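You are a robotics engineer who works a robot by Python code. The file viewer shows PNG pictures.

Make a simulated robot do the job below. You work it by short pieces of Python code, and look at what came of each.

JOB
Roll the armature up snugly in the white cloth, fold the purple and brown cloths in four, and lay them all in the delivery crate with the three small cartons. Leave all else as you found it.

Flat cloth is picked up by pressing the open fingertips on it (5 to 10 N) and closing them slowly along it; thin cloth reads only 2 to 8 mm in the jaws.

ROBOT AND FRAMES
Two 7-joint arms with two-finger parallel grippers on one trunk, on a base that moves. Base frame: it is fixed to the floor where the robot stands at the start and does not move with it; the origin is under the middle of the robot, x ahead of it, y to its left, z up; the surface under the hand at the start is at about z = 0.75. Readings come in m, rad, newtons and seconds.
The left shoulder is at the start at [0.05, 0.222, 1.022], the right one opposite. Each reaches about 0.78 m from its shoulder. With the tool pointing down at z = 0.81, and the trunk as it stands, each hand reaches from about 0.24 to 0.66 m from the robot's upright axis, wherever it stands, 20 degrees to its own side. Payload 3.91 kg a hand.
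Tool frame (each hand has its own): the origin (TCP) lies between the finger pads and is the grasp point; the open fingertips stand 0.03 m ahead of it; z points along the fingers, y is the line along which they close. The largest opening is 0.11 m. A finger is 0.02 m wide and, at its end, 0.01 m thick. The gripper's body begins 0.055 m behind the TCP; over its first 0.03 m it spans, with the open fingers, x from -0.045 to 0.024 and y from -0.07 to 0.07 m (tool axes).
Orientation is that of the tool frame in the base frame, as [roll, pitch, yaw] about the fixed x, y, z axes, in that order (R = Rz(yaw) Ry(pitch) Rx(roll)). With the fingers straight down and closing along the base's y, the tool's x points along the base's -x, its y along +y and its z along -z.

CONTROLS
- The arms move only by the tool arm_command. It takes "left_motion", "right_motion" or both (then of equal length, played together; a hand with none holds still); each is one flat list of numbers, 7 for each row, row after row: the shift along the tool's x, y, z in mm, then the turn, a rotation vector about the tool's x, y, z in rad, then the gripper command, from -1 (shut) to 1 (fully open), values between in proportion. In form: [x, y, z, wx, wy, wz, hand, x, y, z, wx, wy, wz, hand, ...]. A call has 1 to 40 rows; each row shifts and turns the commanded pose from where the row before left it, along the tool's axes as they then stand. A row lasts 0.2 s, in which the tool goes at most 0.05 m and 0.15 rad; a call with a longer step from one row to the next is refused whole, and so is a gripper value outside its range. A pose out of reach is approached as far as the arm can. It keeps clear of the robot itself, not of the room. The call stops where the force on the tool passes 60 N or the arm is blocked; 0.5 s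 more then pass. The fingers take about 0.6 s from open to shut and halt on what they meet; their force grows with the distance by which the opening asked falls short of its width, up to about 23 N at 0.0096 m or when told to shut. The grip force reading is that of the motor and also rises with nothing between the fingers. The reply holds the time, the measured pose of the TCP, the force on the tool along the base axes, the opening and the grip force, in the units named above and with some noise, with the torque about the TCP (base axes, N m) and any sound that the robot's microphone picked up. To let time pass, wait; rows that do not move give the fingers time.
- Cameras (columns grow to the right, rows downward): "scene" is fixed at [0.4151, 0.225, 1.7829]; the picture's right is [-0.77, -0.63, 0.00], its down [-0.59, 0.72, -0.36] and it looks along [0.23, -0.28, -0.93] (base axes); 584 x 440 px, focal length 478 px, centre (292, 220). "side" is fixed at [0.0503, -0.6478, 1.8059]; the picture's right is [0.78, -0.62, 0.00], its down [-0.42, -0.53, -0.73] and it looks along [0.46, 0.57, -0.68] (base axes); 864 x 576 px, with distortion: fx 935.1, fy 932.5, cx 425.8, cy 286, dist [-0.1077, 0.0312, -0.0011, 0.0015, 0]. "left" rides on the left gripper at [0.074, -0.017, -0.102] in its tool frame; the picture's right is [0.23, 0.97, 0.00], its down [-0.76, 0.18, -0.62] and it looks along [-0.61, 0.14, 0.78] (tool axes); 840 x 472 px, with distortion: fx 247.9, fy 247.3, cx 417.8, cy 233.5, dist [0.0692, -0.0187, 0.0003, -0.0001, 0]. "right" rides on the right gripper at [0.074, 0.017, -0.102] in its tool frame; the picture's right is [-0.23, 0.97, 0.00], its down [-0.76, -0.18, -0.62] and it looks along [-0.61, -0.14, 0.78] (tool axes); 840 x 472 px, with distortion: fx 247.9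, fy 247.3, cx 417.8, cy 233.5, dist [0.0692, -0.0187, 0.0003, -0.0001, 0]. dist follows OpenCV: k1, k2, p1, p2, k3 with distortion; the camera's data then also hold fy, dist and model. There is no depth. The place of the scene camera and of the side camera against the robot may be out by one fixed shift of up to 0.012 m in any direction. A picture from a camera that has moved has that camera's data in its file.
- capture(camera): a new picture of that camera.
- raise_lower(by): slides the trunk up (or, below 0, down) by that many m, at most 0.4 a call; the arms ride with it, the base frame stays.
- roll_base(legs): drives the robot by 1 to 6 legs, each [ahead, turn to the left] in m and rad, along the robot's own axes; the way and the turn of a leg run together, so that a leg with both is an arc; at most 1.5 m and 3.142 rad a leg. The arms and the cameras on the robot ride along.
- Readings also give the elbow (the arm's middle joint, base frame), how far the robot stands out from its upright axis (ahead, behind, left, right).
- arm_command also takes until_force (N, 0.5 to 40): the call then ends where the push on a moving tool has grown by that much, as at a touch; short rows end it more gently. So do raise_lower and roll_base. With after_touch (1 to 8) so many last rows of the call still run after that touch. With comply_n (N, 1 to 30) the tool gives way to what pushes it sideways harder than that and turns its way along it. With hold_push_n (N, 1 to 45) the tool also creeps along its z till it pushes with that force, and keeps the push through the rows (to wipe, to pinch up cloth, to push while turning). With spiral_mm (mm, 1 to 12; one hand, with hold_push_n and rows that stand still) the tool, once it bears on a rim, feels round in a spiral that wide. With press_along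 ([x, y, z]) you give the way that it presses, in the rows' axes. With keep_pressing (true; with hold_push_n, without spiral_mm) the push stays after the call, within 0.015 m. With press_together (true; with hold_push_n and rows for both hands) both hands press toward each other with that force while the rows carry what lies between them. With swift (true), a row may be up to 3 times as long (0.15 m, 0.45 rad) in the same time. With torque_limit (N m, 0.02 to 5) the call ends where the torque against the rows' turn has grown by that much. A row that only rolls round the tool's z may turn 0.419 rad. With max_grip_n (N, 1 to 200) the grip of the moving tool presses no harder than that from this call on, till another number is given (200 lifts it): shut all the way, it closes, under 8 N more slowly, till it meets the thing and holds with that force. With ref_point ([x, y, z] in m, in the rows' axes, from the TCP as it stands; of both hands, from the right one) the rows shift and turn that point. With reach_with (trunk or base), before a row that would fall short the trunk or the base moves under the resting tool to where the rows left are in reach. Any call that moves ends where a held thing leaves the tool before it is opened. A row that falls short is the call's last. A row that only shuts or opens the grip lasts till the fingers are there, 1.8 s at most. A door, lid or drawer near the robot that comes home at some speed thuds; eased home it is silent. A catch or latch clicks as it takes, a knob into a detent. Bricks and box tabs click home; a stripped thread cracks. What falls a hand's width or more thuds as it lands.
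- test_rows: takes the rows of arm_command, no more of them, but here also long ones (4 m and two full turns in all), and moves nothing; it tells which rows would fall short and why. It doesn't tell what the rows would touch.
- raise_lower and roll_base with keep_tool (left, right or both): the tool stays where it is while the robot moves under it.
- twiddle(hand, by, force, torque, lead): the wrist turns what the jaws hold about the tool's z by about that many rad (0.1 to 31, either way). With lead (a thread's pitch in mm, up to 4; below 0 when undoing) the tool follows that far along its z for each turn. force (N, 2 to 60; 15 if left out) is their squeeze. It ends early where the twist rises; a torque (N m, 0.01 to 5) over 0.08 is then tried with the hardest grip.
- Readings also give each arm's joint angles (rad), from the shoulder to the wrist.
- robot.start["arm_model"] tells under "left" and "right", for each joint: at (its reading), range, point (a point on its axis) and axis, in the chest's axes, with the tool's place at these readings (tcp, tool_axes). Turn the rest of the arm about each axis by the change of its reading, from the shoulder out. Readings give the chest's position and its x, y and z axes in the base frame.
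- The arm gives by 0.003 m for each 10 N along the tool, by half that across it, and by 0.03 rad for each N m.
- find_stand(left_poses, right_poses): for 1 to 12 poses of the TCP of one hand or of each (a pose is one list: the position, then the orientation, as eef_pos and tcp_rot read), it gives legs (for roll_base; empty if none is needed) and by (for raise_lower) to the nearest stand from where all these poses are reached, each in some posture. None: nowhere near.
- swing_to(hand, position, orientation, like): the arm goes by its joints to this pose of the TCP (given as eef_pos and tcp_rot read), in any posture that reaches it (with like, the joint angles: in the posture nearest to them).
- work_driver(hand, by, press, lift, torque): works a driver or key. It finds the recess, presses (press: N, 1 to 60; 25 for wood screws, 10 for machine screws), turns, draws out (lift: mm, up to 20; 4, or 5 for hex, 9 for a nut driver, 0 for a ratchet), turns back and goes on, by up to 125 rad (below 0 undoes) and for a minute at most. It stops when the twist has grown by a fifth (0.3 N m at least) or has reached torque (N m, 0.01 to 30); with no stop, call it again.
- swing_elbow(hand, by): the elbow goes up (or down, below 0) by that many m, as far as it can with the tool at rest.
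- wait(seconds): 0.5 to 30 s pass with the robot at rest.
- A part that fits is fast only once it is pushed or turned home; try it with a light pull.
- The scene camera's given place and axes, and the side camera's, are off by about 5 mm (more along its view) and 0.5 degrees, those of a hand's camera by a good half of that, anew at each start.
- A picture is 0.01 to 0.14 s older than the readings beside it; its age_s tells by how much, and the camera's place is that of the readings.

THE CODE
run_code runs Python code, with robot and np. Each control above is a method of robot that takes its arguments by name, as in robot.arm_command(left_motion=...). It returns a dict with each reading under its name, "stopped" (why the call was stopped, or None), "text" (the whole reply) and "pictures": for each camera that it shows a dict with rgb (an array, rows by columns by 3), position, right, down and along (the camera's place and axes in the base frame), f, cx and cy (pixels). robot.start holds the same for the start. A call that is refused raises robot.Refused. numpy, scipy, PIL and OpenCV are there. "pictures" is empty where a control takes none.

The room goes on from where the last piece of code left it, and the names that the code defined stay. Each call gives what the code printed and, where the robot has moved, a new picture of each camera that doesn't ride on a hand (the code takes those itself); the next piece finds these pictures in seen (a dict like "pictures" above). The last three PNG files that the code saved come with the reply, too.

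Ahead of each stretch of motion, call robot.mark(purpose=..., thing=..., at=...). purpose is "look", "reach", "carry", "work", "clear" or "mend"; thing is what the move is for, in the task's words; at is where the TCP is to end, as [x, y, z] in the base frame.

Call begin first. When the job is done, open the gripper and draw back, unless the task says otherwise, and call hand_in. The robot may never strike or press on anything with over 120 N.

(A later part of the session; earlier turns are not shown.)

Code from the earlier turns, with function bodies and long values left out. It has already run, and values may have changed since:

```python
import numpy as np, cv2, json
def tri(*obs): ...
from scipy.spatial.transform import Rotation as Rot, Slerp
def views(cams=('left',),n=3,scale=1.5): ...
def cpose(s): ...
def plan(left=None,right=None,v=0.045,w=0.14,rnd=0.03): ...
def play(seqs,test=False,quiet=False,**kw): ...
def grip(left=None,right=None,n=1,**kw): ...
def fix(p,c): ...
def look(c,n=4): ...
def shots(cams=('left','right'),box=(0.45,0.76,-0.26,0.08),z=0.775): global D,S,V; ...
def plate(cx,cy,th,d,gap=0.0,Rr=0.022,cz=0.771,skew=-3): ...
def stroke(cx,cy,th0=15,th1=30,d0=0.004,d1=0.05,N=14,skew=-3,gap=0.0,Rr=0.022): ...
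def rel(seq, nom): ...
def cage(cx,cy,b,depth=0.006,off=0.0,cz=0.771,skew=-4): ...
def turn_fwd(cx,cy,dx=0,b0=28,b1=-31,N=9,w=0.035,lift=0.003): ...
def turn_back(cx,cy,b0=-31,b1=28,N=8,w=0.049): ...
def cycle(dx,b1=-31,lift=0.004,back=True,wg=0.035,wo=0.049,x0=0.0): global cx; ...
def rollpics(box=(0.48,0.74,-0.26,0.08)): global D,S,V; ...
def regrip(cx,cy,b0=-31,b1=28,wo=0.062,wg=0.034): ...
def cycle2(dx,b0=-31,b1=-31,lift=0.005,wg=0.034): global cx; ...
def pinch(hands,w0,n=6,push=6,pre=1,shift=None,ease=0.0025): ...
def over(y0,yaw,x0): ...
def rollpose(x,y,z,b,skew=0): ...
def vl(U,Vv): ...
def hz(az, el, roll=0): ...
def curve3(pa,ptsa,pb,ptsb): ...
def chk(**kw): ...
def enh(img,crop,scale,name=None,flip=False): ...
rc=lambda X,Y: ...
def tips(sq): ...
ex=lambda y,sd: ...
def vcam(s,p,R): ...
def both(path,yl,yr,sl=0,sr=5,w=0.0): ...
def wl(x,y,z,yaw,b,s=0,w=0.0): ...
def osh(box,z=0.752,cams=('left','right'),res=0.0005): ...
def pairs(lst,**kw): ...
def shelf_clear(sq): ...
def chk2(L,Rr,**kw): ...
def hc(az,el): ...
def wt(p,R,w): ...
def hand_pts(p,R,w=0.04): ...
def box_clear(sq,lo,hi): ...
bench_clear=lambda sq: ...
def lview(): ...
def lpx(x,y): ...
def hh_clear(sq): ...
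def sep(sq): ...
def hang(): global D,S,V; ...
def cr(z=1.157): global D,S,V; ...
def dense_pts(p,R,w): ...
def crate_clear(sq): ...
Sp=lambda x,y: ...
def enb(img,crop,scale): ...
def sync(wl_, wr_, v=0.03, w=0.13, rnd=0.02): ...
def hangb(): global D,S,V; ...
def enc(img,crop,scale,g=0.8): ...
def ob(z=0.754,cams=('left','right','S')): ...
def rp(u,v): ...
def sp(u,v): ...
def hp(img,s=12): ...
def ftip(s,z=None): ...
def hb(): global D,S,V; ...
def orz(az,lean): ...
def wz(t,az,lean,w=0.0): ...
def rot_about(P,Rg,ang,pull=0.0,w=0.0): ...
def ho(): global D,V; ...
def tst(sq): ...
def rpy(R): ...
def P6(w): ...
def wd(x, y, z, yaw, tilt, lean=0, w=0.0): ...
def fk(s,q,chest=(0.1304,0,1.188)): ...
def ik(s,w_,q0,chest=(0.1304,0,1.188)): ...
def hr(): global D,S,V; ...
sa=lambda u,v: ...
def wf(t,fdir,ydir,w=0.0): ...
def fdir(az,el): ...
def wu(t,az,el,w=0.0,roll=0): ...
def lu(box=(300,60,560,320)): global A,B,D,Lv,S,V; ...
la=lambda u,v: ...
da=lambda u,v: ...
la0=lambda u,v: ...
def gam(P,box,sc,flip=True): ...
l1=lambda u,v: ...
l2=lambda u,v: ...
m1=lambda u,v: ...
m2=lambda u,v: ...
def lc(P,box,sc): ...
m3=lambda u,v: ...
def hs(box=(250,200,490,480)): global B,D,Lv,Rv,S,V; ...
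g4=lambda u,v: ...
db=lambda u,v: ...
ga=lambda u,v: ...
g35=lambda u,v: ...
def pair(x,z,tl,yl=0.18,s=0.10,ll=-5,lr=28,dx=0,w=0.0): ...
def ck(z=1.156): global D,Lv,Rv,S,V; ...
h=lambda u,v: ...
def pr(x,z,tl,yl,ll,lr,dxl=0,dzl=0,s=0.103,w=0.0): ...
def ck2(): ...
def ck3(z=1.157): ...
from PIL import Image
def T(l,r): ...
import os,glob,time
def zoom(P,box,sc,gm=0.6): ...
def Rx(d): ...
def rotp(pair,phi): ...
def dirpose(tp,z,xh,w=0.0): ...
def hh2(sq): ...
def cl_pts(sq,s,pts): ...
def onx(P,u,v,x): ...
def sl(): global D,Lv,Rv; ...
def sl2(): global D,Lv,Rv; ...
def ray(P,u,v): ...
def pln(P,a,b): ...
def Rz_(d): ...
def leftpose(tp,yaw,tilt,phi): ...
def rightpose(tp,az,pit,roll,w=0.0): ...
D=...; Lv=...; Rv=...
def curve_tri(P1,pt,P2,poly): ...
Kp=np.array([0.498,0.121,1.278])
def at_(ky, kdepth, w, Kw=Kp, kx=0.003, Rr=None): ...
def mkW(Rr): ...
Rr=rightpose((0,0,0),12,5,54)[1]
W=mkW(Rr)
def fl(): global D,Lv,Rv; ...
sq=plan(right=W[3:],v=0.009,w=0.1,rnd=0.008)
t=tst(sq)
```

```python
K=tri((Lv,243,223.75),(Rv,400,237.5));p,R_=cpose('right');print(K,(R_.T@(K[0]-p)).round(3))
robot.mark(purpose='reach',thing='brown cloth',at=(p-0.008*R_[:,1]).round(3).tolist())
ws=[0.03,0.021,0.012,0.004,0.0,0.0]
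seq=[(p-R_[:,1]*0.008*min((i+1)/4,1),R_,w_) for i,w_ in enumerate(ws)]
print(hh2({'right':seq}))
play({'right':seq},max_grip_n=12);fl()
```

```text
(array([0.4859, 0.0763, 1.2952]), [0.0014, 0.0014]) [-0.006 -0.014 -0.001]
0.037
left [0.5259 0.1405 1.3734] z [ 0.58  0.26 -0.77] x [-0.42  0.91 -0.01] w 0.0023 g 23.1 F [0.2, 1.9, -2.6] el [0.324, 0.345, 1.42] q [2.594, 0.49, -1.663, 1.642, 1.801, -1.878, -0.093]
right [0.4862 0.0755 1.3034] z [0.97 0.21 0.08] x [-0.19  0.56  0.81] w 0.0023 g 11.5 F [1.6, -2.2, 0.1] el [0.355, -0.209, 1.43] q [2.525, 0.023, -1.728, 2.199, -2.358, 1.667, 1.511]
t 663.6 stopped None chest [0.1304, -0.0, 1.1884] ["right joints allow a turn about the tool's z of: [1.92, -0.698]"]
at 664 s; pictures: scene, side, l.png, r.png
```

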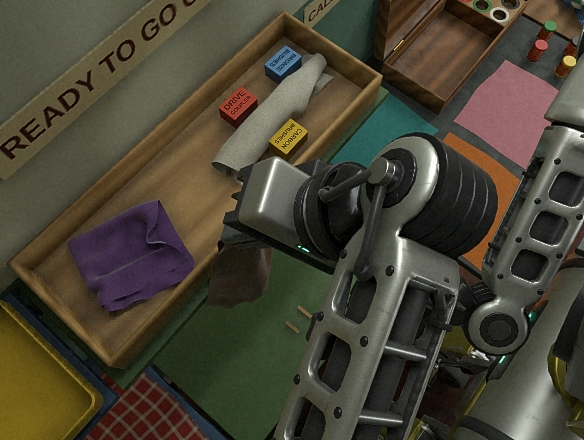

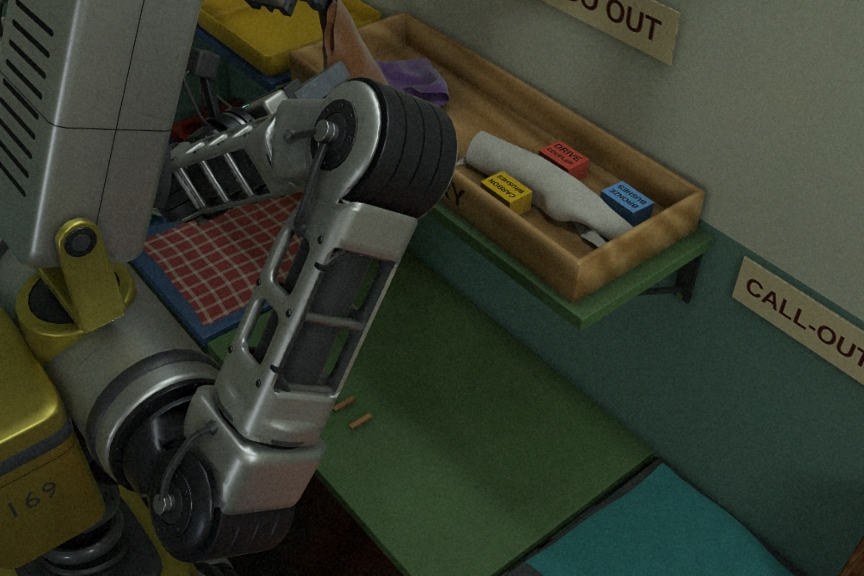

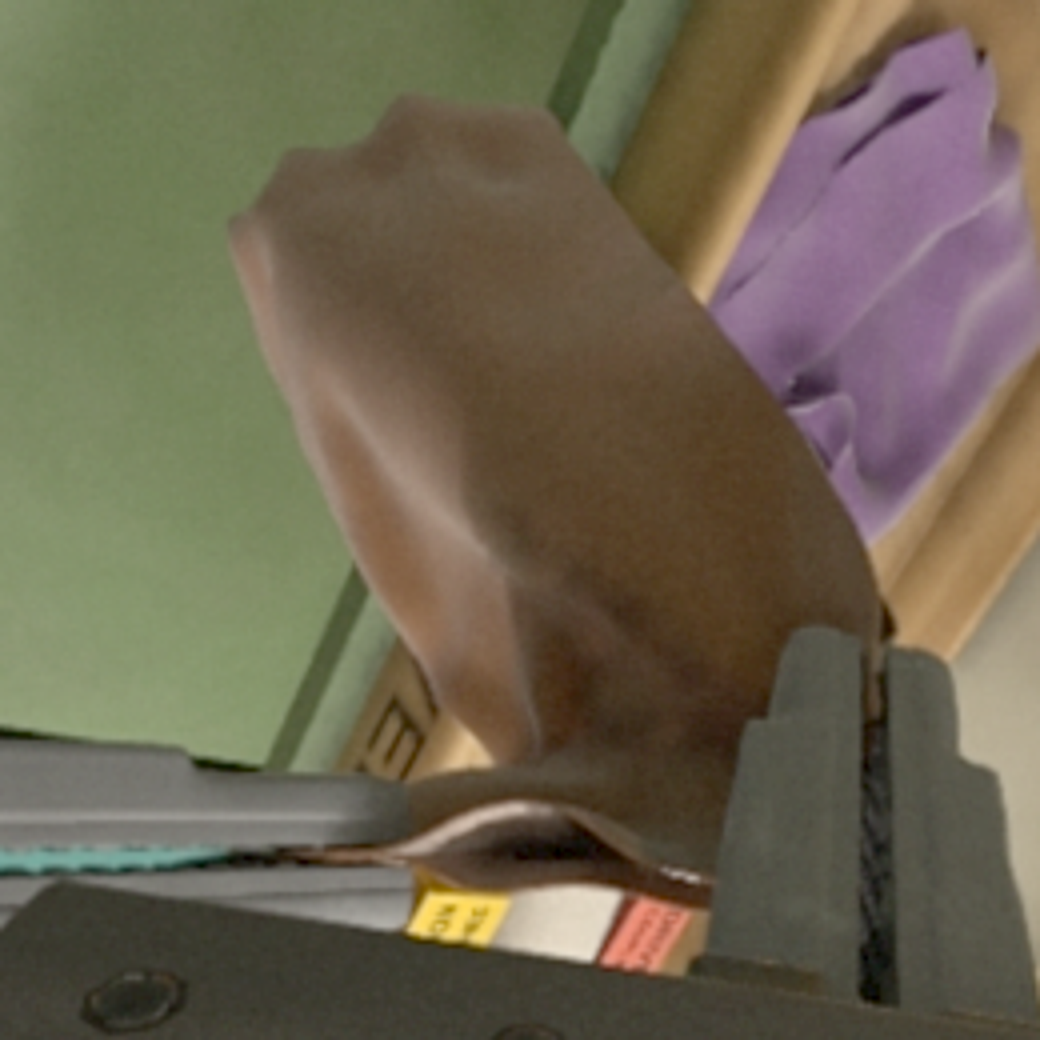

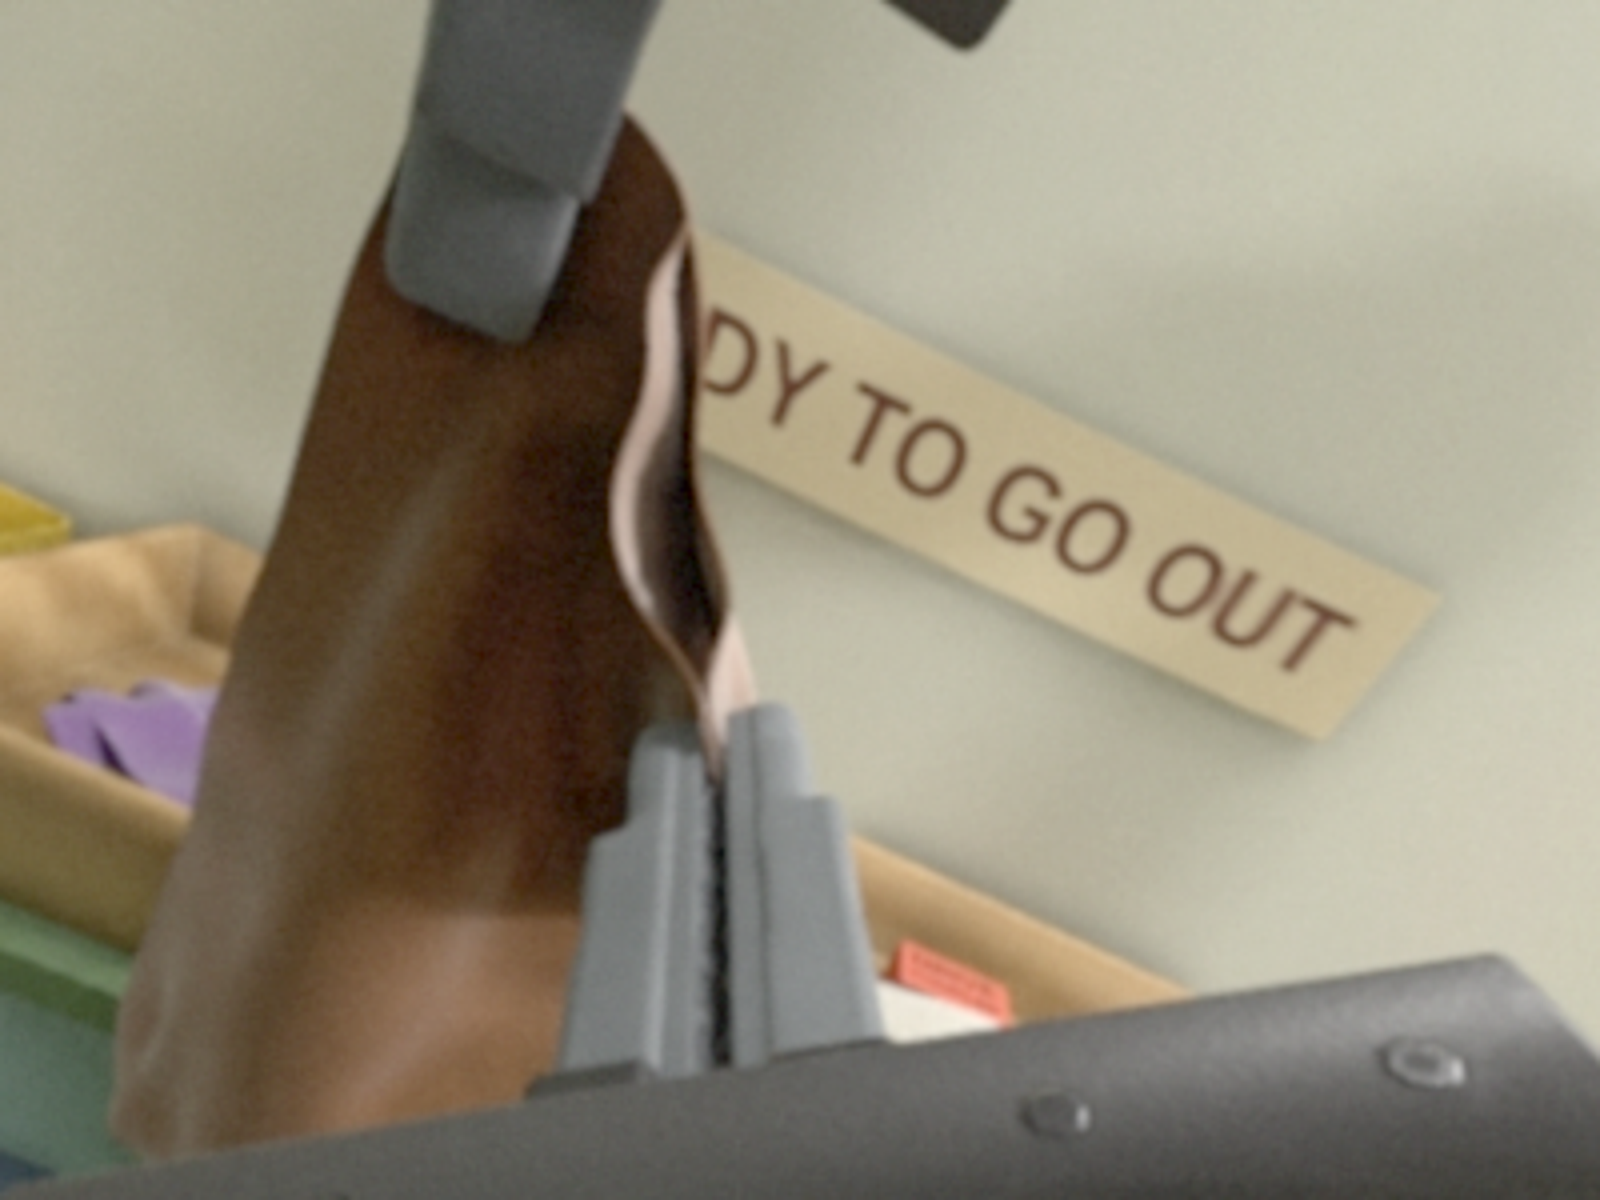

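```python
from scipy.spatial.transform import Slerp
pl,Rl=cpose('left');p,R_=cpose('right')
kR=np.array([-0.006,0,-0.001]);eL=np.array([-0.01,0,0.005])
def KE(LP,RP): return LP[0]+LP[1]@eL,RP[0]+RP[1]@kR
e0,k0=KE((pl,Rl),(p,R_));print(np.linalg.norm(e0-k0))
TL,TR=pr(0.553,1.348,50,0.18,-8,36,0.0,-0.003,0.086)
e1,k1=KE(TL,TR);print(e1.round(3),k1.round(3),np.linalg.norm(e1-k1))
sl_=Slerp([0,1],Rot.from_matrix([Rl,TL[1]]));sr_=Slerp([0,1],Rot.from_matrix([R_,TR[1]]))
WL=[];WR=[]
for u in (0.25,0.5,0.75,1.0):
    Ra=sl_(u).as_matrix();Rb=sr_(u).as_matrix();e=e0*(1-u)+e1*u
    d=(k0-e0)*(1-u)+(k1-e1)*u;d*=(np.linalg.norm(k0-e0)*(1-u)+np.linalg.norm(k1-e1)*u)/np.linalg.norm(d)
    WL.append((e-Ra@eL,Ra,0.0));WR.append((e+d-Rb@kR,Rb,0.0))
sq=sync(WL,WR,v=0.015,w=0.1)
t=tst(sq);print(t,hh2(sq),max(np.linalg.norm(np.subtract(*KE(a,b))) for a,b in zip(sq['left'],sq['right'])))
```

```text
0.10514400314627009
[0.533 0.174 1.362] [0.536 0.071 1.362] 0.10271245094239806
12 rows: every row is in reach 0.005 0.10511803390060581
at 664 s; pictures: scene, side
```

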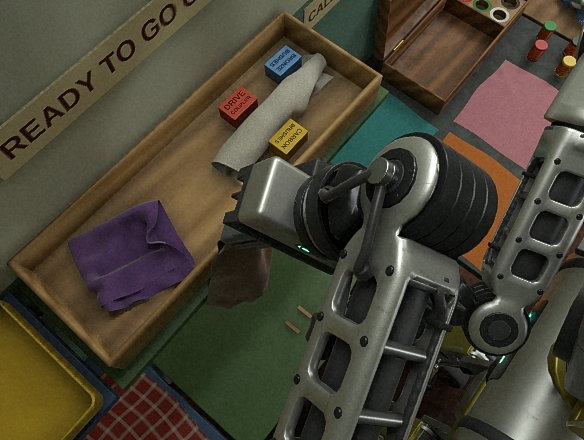

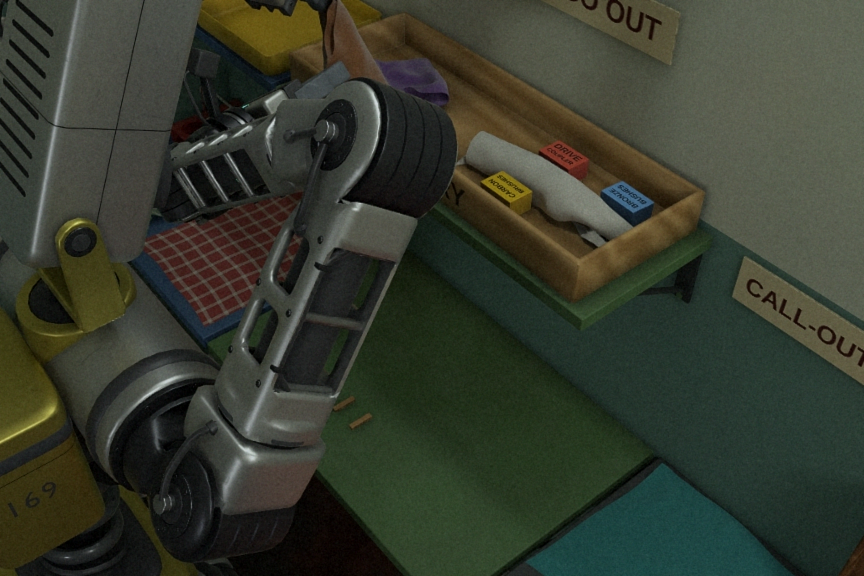

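```python
RM=rightpose((0,0,0),30,-8,32)[1]
sr_=Slerp([0,0.5,1],Rot.from_matrix([R_,RM,TR[1]]))
WL=[];WR=[]
for u in (0.25,0.5,0.75,1.0):
    Ra=sl_(min(1,1.6*u)).as_matrix();Rb=sr_(u).as_matrix();e=e0*(1-u)+e1*u
    d=(k0-e0)*(1-u)+(k1-e1)*u;d*=(np.linalg.norm(k0-e0)*(1-u)+np.linalg.norm(k1-e1)*u)/np.linalg.norm(d)
    WL.append((e-Ra@eL,Ra,0.0));WR.append((e+d-Rb@kR,Rb,0.0))
sq=sync(WL,WR,v=0.015,w=0.11)
t=tst(sq);c=hh2(sq);print(t,c,max(np.linalg.norm(np.subtract(*KE(a,b))) for a,b in zip(sq['left'],sq['right'])))
if 'every row' in t and c>0.02:
    robot.mark(purpose='mend',thing='brown cloth',at=TR[0].round(3).tolist())
    play(sq);time.sleep(1.5)
    Lv=look('left',2);Rv=look('right',2);S=look('scene',3);D=look('side',3)
    Image.fromarray(np.hstack([np.array(zoom(Lv,(160,0,460,280),3)),np.array(zoom(Rv,(160,0,460,280),3))])).save('l.png')
    Image.fromarray(np.hstack([np.array(zoom(S,(120,140,340,340),4)),np.array(zoom(D,(260,0,480,200),4))])).save('a.png')
```

```text
12 rows: every row is in reach 0.014 0.10512210103806273
at 664 s; pictures: scene, side
```

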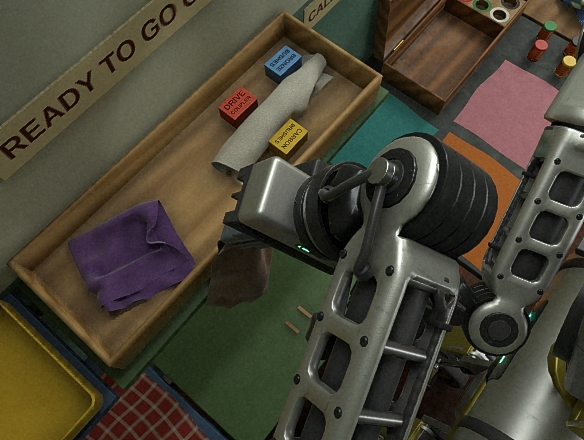

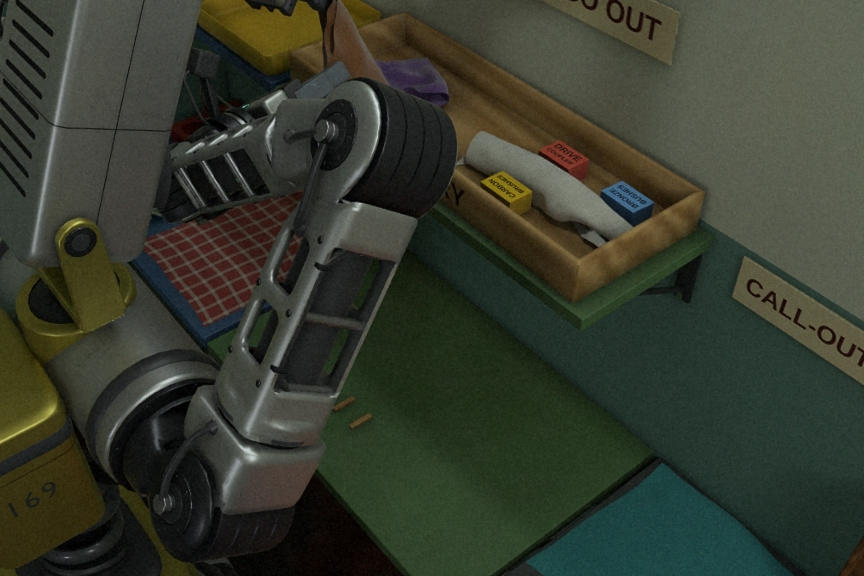

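```python
print([hh2({'left':[a],'right':[b]}) for a,b in zip(sq['left'],sq['right'])])
out=[]
for lm in ((12,38,0),(5,40,0),(10,42,-4)):
  for rm in ((36,0,35),(40,-5,25),(32,3,45),(38,2,20)):
    LMr=leftpose((0,0,0),*lm)[1];RM=rightpose((0,0,0),*rm)[1]
    s1=Slerp([0,0.45,1],Rot.from_matrix([Rl,LMr,TL[1]]));s2=Slerp([0,0.45,1],Rot.from_matrix([R_,RM,TR[1]]))
    WL=[];WR=[]
    for u in (0.22,0.45,0.73,1.0):
        Ra=s1(u).as_matrix();Rb=s2(u).as_matrix();e=e0*(1-u)+e1*u
        d=(k0-e0)*(1-u)+(k1-e1)*u;d*=(np.linalg.norm(k0-e0)*(1-u)+np.linalg.norm(k1-e1)*u)/np.linalg.norm(d)
        WL.append((e-Ra@eL,Ra,0.0));WR.append((e+d-Rb@kR,Rb,0.0))
    s_=sync(WL,WR,v=0.015,w=0.11);out.append((hh2(s_),lm,rm,s_));print(out[-1][:3],len(s_['left']))
best=max(out,key=lambda o:o[0]);sq=best[3];print(best[:3],tst(sq))
```

```text
[0.036, 0.031, 0.023, 0.014, 0.017, 0.025, 0.031, 0.042, 0.05, 0.053, 0.054, 0.055]
(0.039, (12, 38, 0), (36, 0, 35)) 12
(0.039, (12, 38, 0), (40, -5, 25)) 13
(0.039, (12, 38, 0), (32, 3, 45)) 12
(0.04, (12, 38, 0), (38, 2, 20)) 14
(0.037, (5, 40, 0), (36, 0, 35)) 12
(0.039, (5, 40, 0), (40, -5, 25)) 13
(0.035, (5, 40, 0), (32, 3, 45)) 13
(0.04, (5, 40, 0), (38, 2, 20)) 14
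(0.037, (10, 42, -4), (36, 0, 35)) 12
(0.038, (10, 42, -4), (40, -5, 25)) 13
(0.034, (10, 42, -4), (32, 3, 45)) 13
(0.039, (10, 42, -4), (38, 2, 20)) 14
(0.04, (12, 38, 0), (38, 2, 20)) 14 rows: every row is in reach
at 664 s; pictures: scene, side
```

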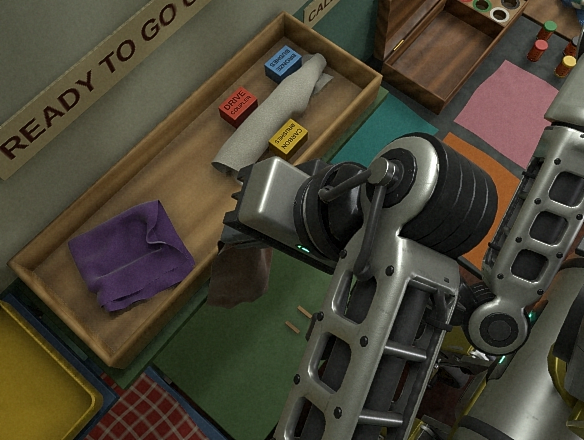

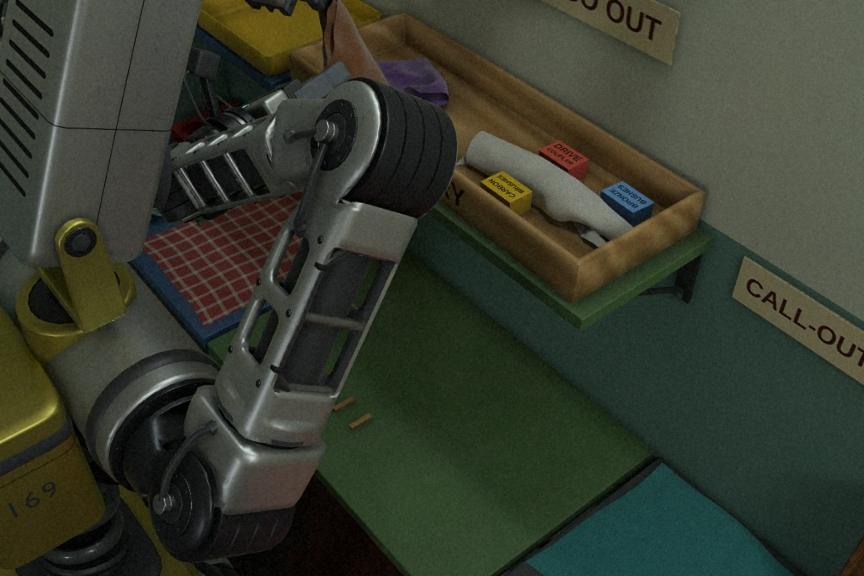

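```python
sq=out[0][3];t=tst(sq);print(t)
def hg():
    global Lv,Rv,S,D
    Lv=look('left',2);Rv=look('right',2);S=look('scene',3);D=look('side',3)
    Image.fromarray(np.hstack([np.array(zoom(Lv,(160,0,460,280),3)),np.array(zoom(Rv,(160,0,460,280),3))])).save('l.png')
    Image.fromarray(np.hstack([np.array(zoom(S,(120,140,340,340),4)),np.array(zoom(D,(260,0,480,200),4))])).save('a.png')
if 'every row' in t:
    robot.mark(purpose='mend',thing='brown cloth',at=TR[0].round(3).tolist())
    play(sq);time.sleep(1.5);hg()
```

```text
12 rows: every row is in reach
left [0.5308 0.1823 1.3644] z [ 0.75 -0.14 -0.64] x [ 0.1   0.99 -0.09] w 0.0023 g 22.4 F [1.3, 0.6, -2.7] el [0.299, 0.445, 1.347] q [2.498, 0.909, -1.522, 1.939, 1.712, -1.531, -0.532]
right [0.5353 0.0761 1.3641] z [ 0.62  0.59 -0.52] x [-0.45  0.81  0.38] w 0.0023 g 12.1 F [1.2, -1.6, -2.6] el [0.334, -0.31, 1.427] q [2.585, 0.365, -1.754, 1.738, -1.283, 0.806, -0.297]
t 666.5 stopped None chest [0.1305, -0.0001, 1.1873] ["left joints allow a turn about the tool's z of: [2.443, -3.491]", "right joints allow a turn about the tool's z of: [3.665, -2.618]"]
at 667 s; pictures: scene, side, l.png, a.png
```

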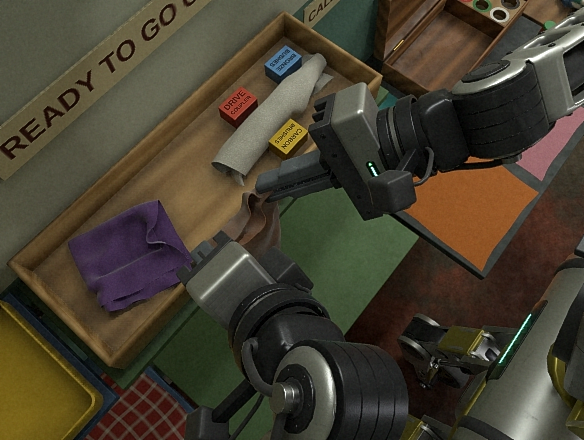

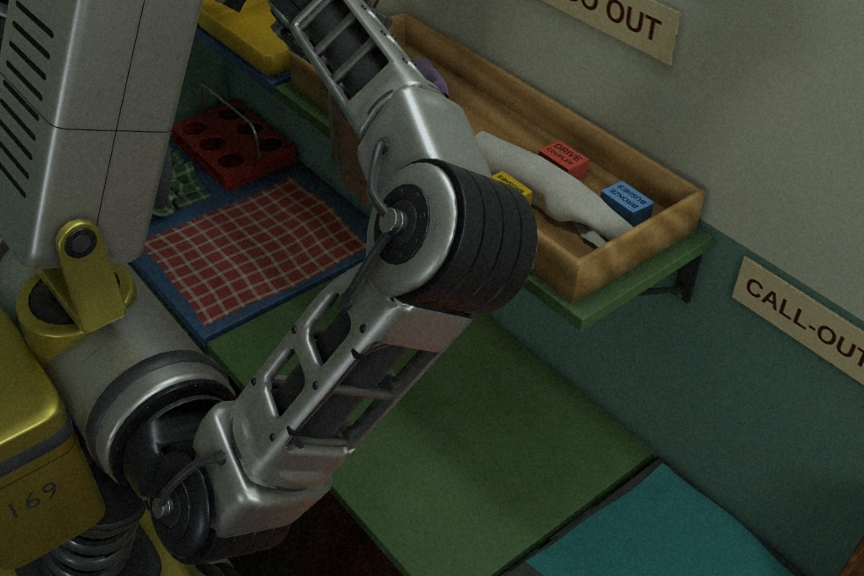

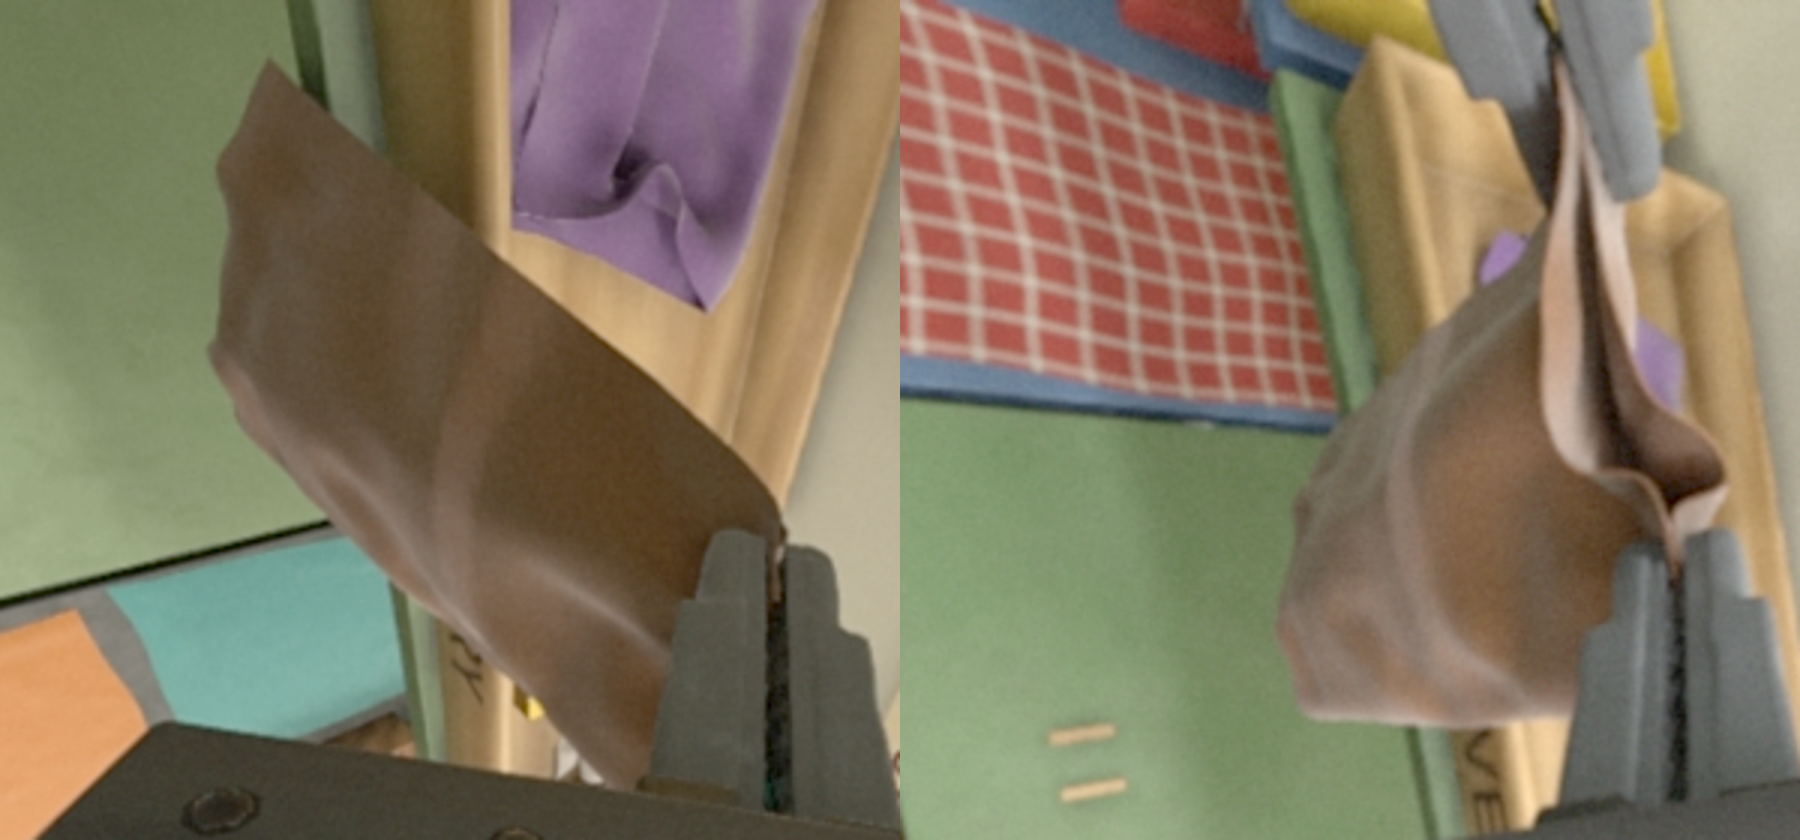

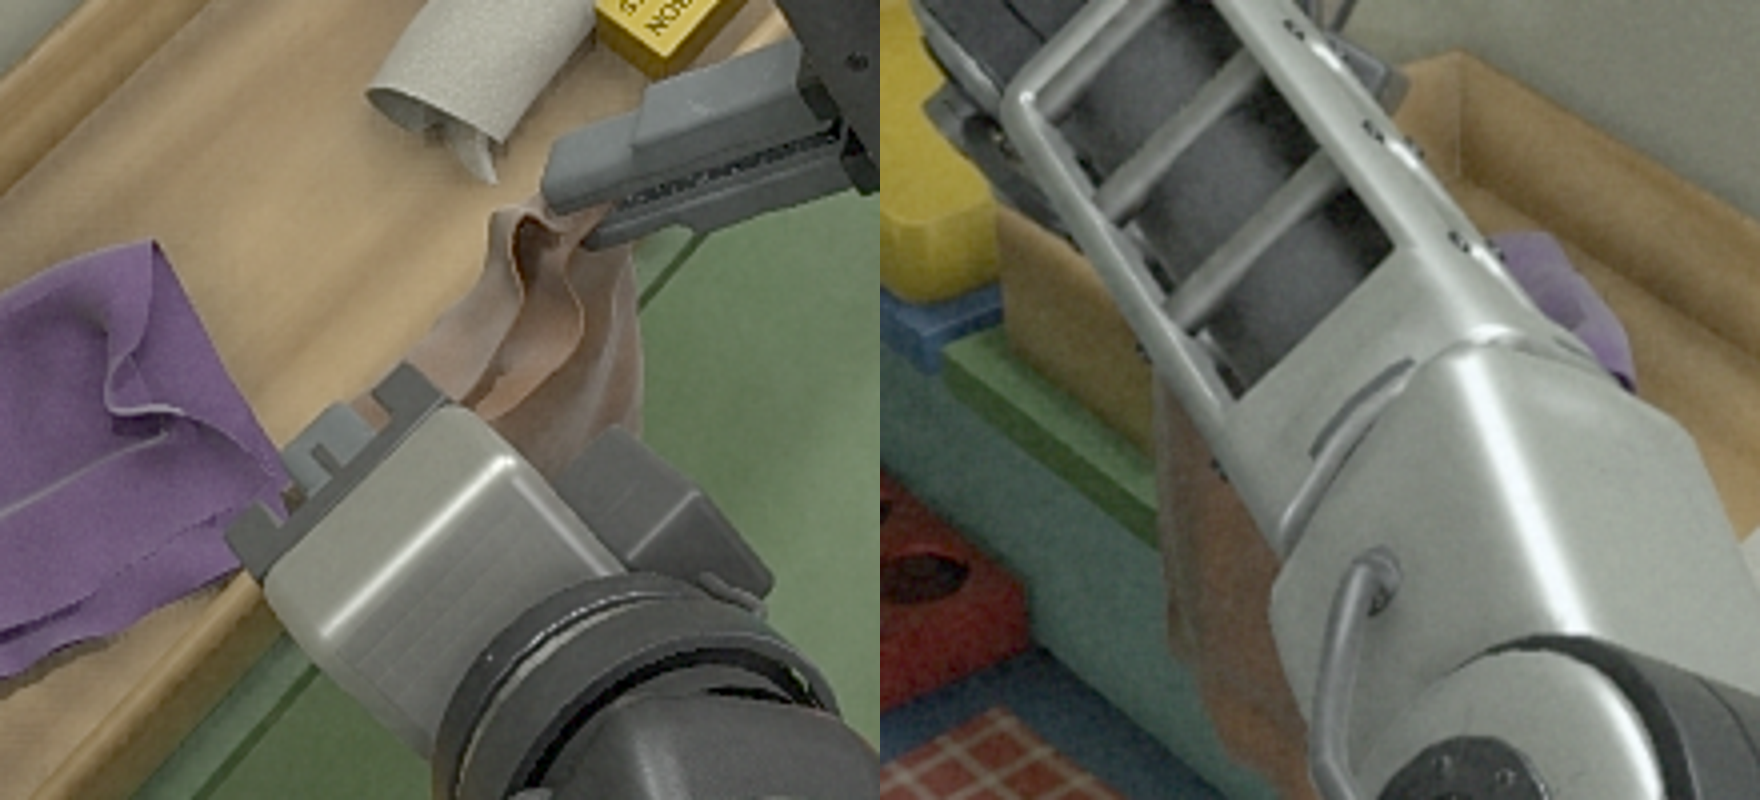

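```python
TL,TR=pr(0.553,1.348,50,0.183,-8,36,0.0,-0.003,0.099)
sq=sync([TL],[TR],v=0.004,w=0.1)
robot.mark(purpose='mend',thing='brown cloth',at=TR[0].round(3).tolist())
play(sq);time.sleep(0.8);hg()
```

```text
left [0.5311 0.1857 1.3643] z [ 0.75 -0.14 -0.64] x [ 0.1   0.99 -0.09] w 0.0023 g 23.5 F [-1.0, -0.5, -3.6] el [0.298, 0.446, 1.345] q [2.494, 0.918, -1.522, 1.937, 1.712, -1.532, -0.541]
right [0.5351 0.0668 1.3632] z [ 0.62  0.59 -0.52] x [-0.45  0.81  0.38] w 0.0023 g 12.0 F [0.9, 1.4, -2.6] el [0.333, -0.319, 1.425] q [2.583, 0.396, -1.754, 1.763, -1.286, 0.808, -0.304]
t 668.0 stopped None chest [0.1304, -0.0, 1.1873] ["left joints allow a turn about the tool's z of: [2.443, -3.491]", "right joints allow a turn about the tool's z of: [3.665, -2.618]"]
at 668 s; pictures: scene, side, l.png, a.png
```

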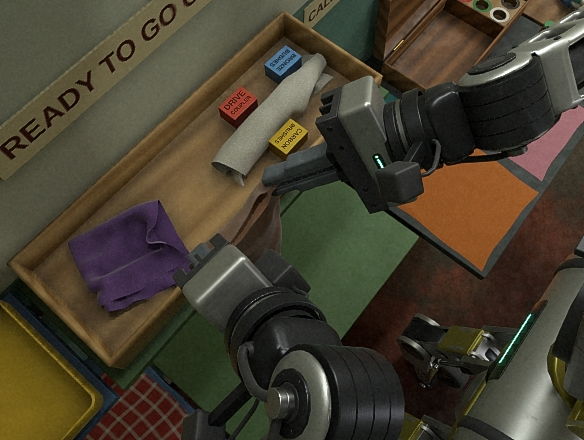

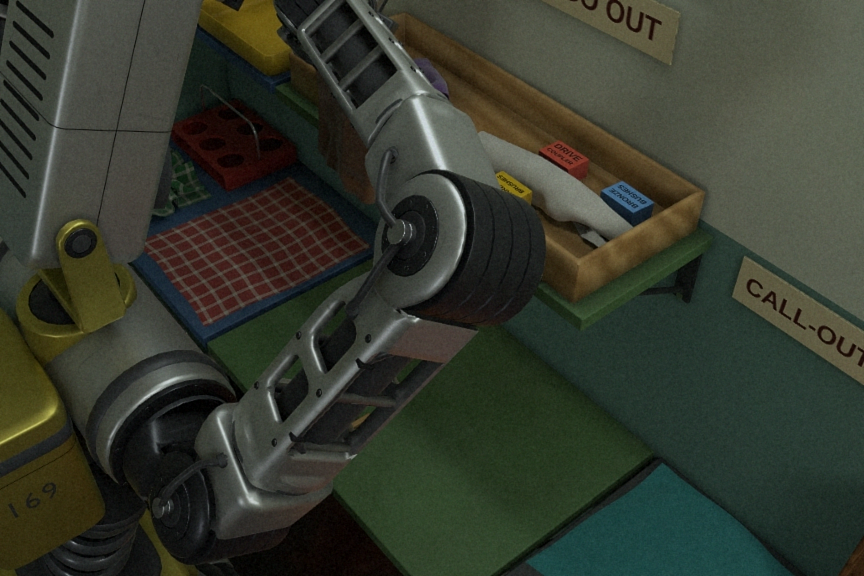

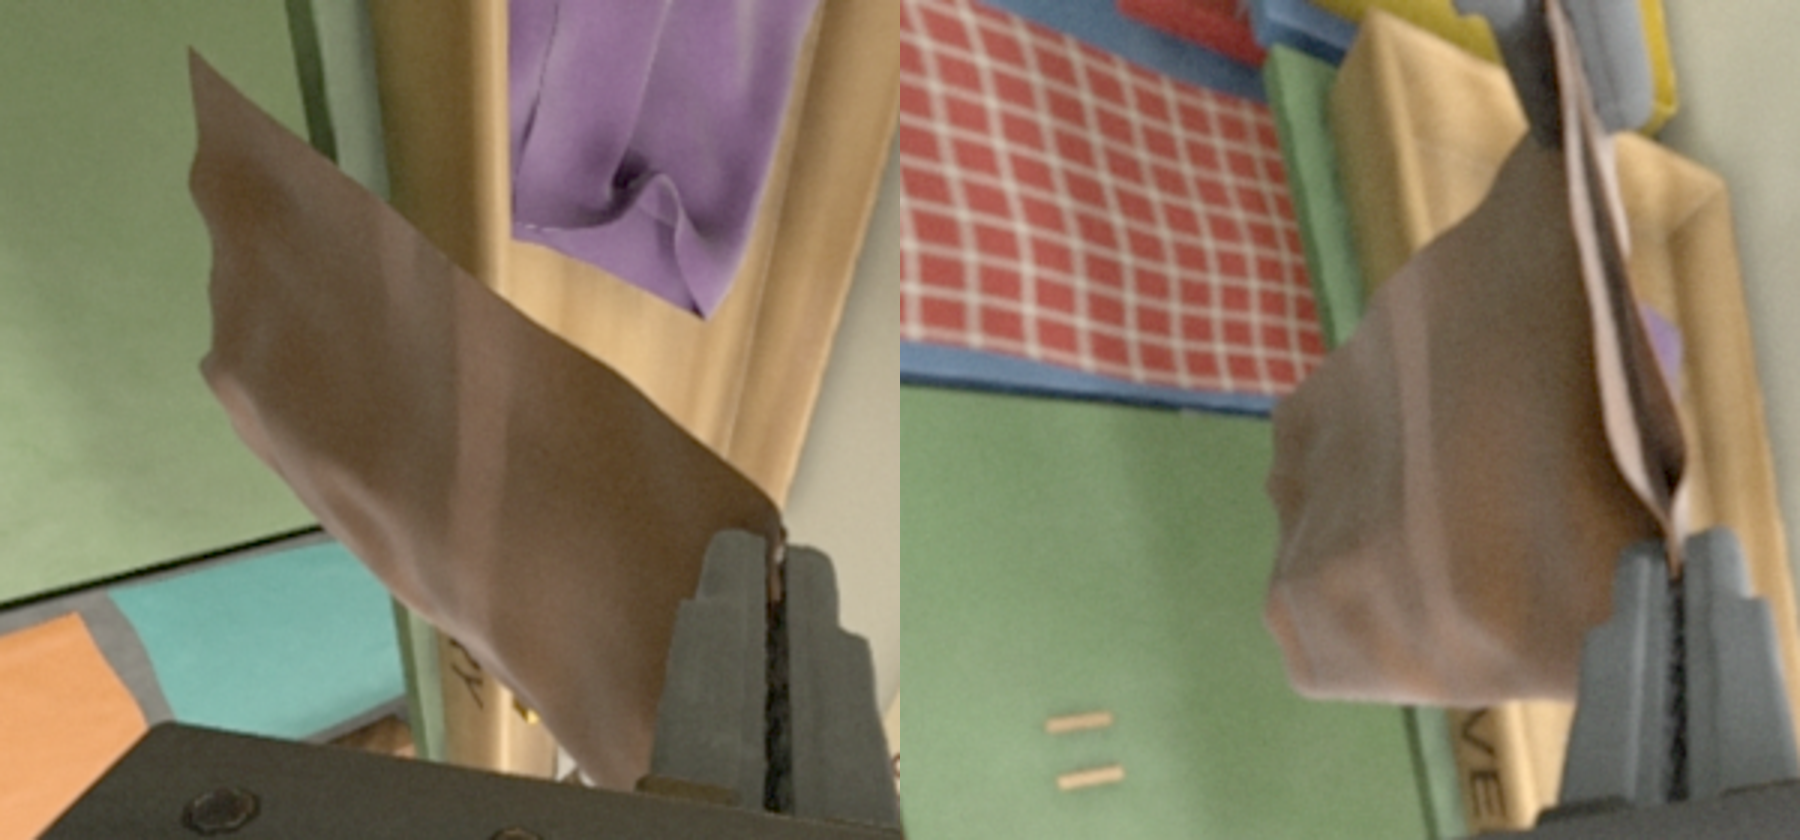

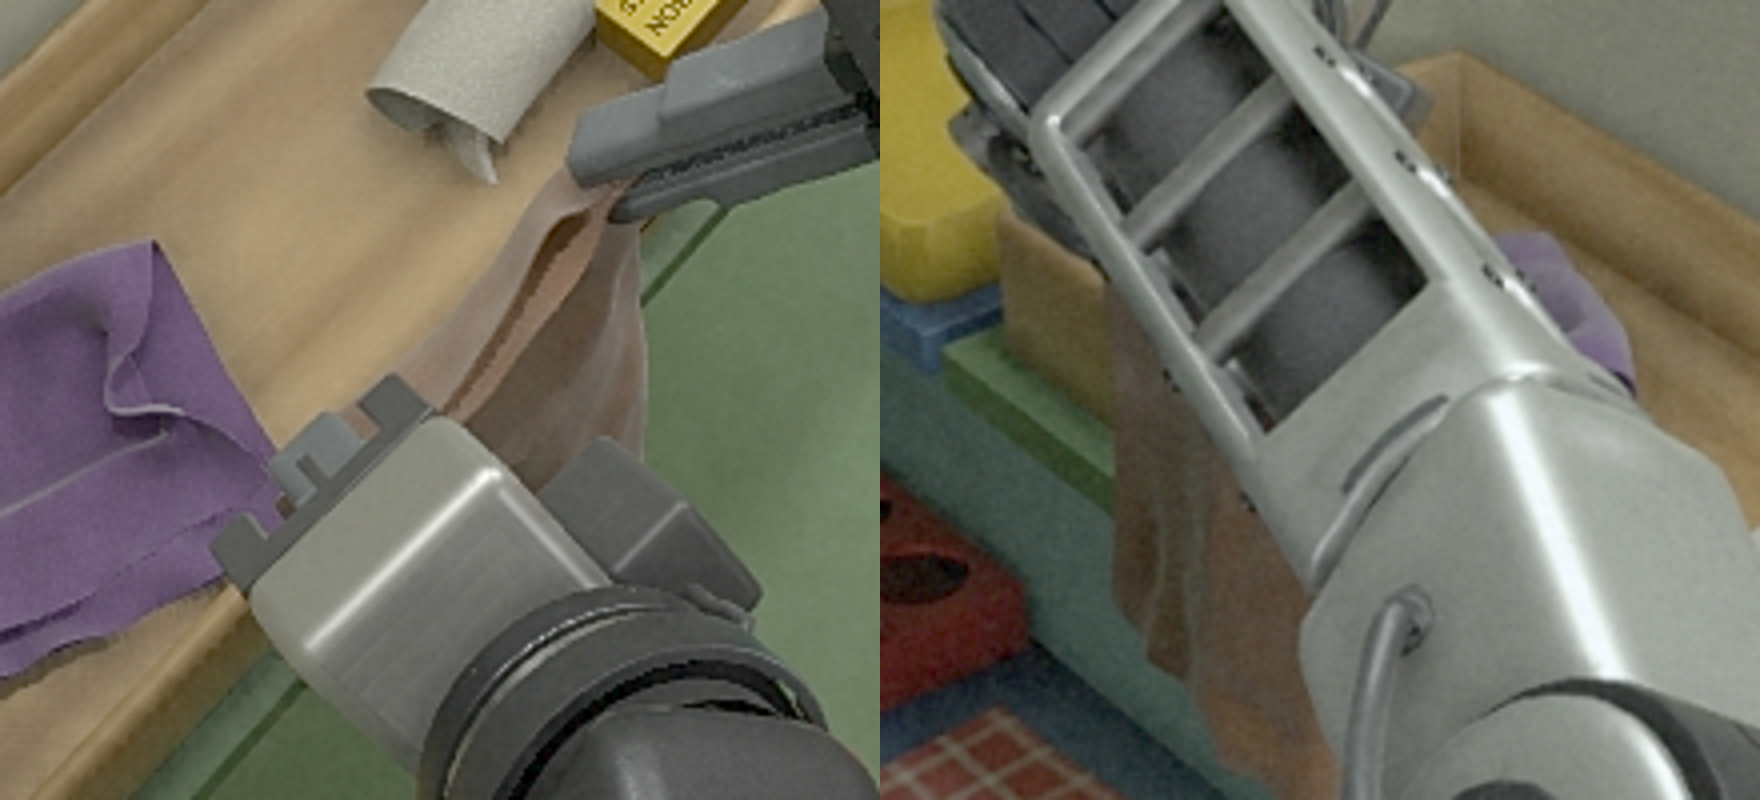

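```python
Lv=look('left',1);Rv=look('right',1);D=look('side',2)
Image.fromarray(np.hstack([np.array(zoom(Lv,(200,0,380,260),4)),np.array(zoom(Rv,(260,20,440,280),4))])).save('l.png')
zoom(D,(300,60,400,220),6).save('a.png')
print('A',tri((Lv,223.3,15.7),(Rv,283.3,132.7)))
```

```text
A (array([0.5521, 0.2077, 1.1328]), [0.003, 0.003])
at 668 s; pictures: l.png, a.png
```

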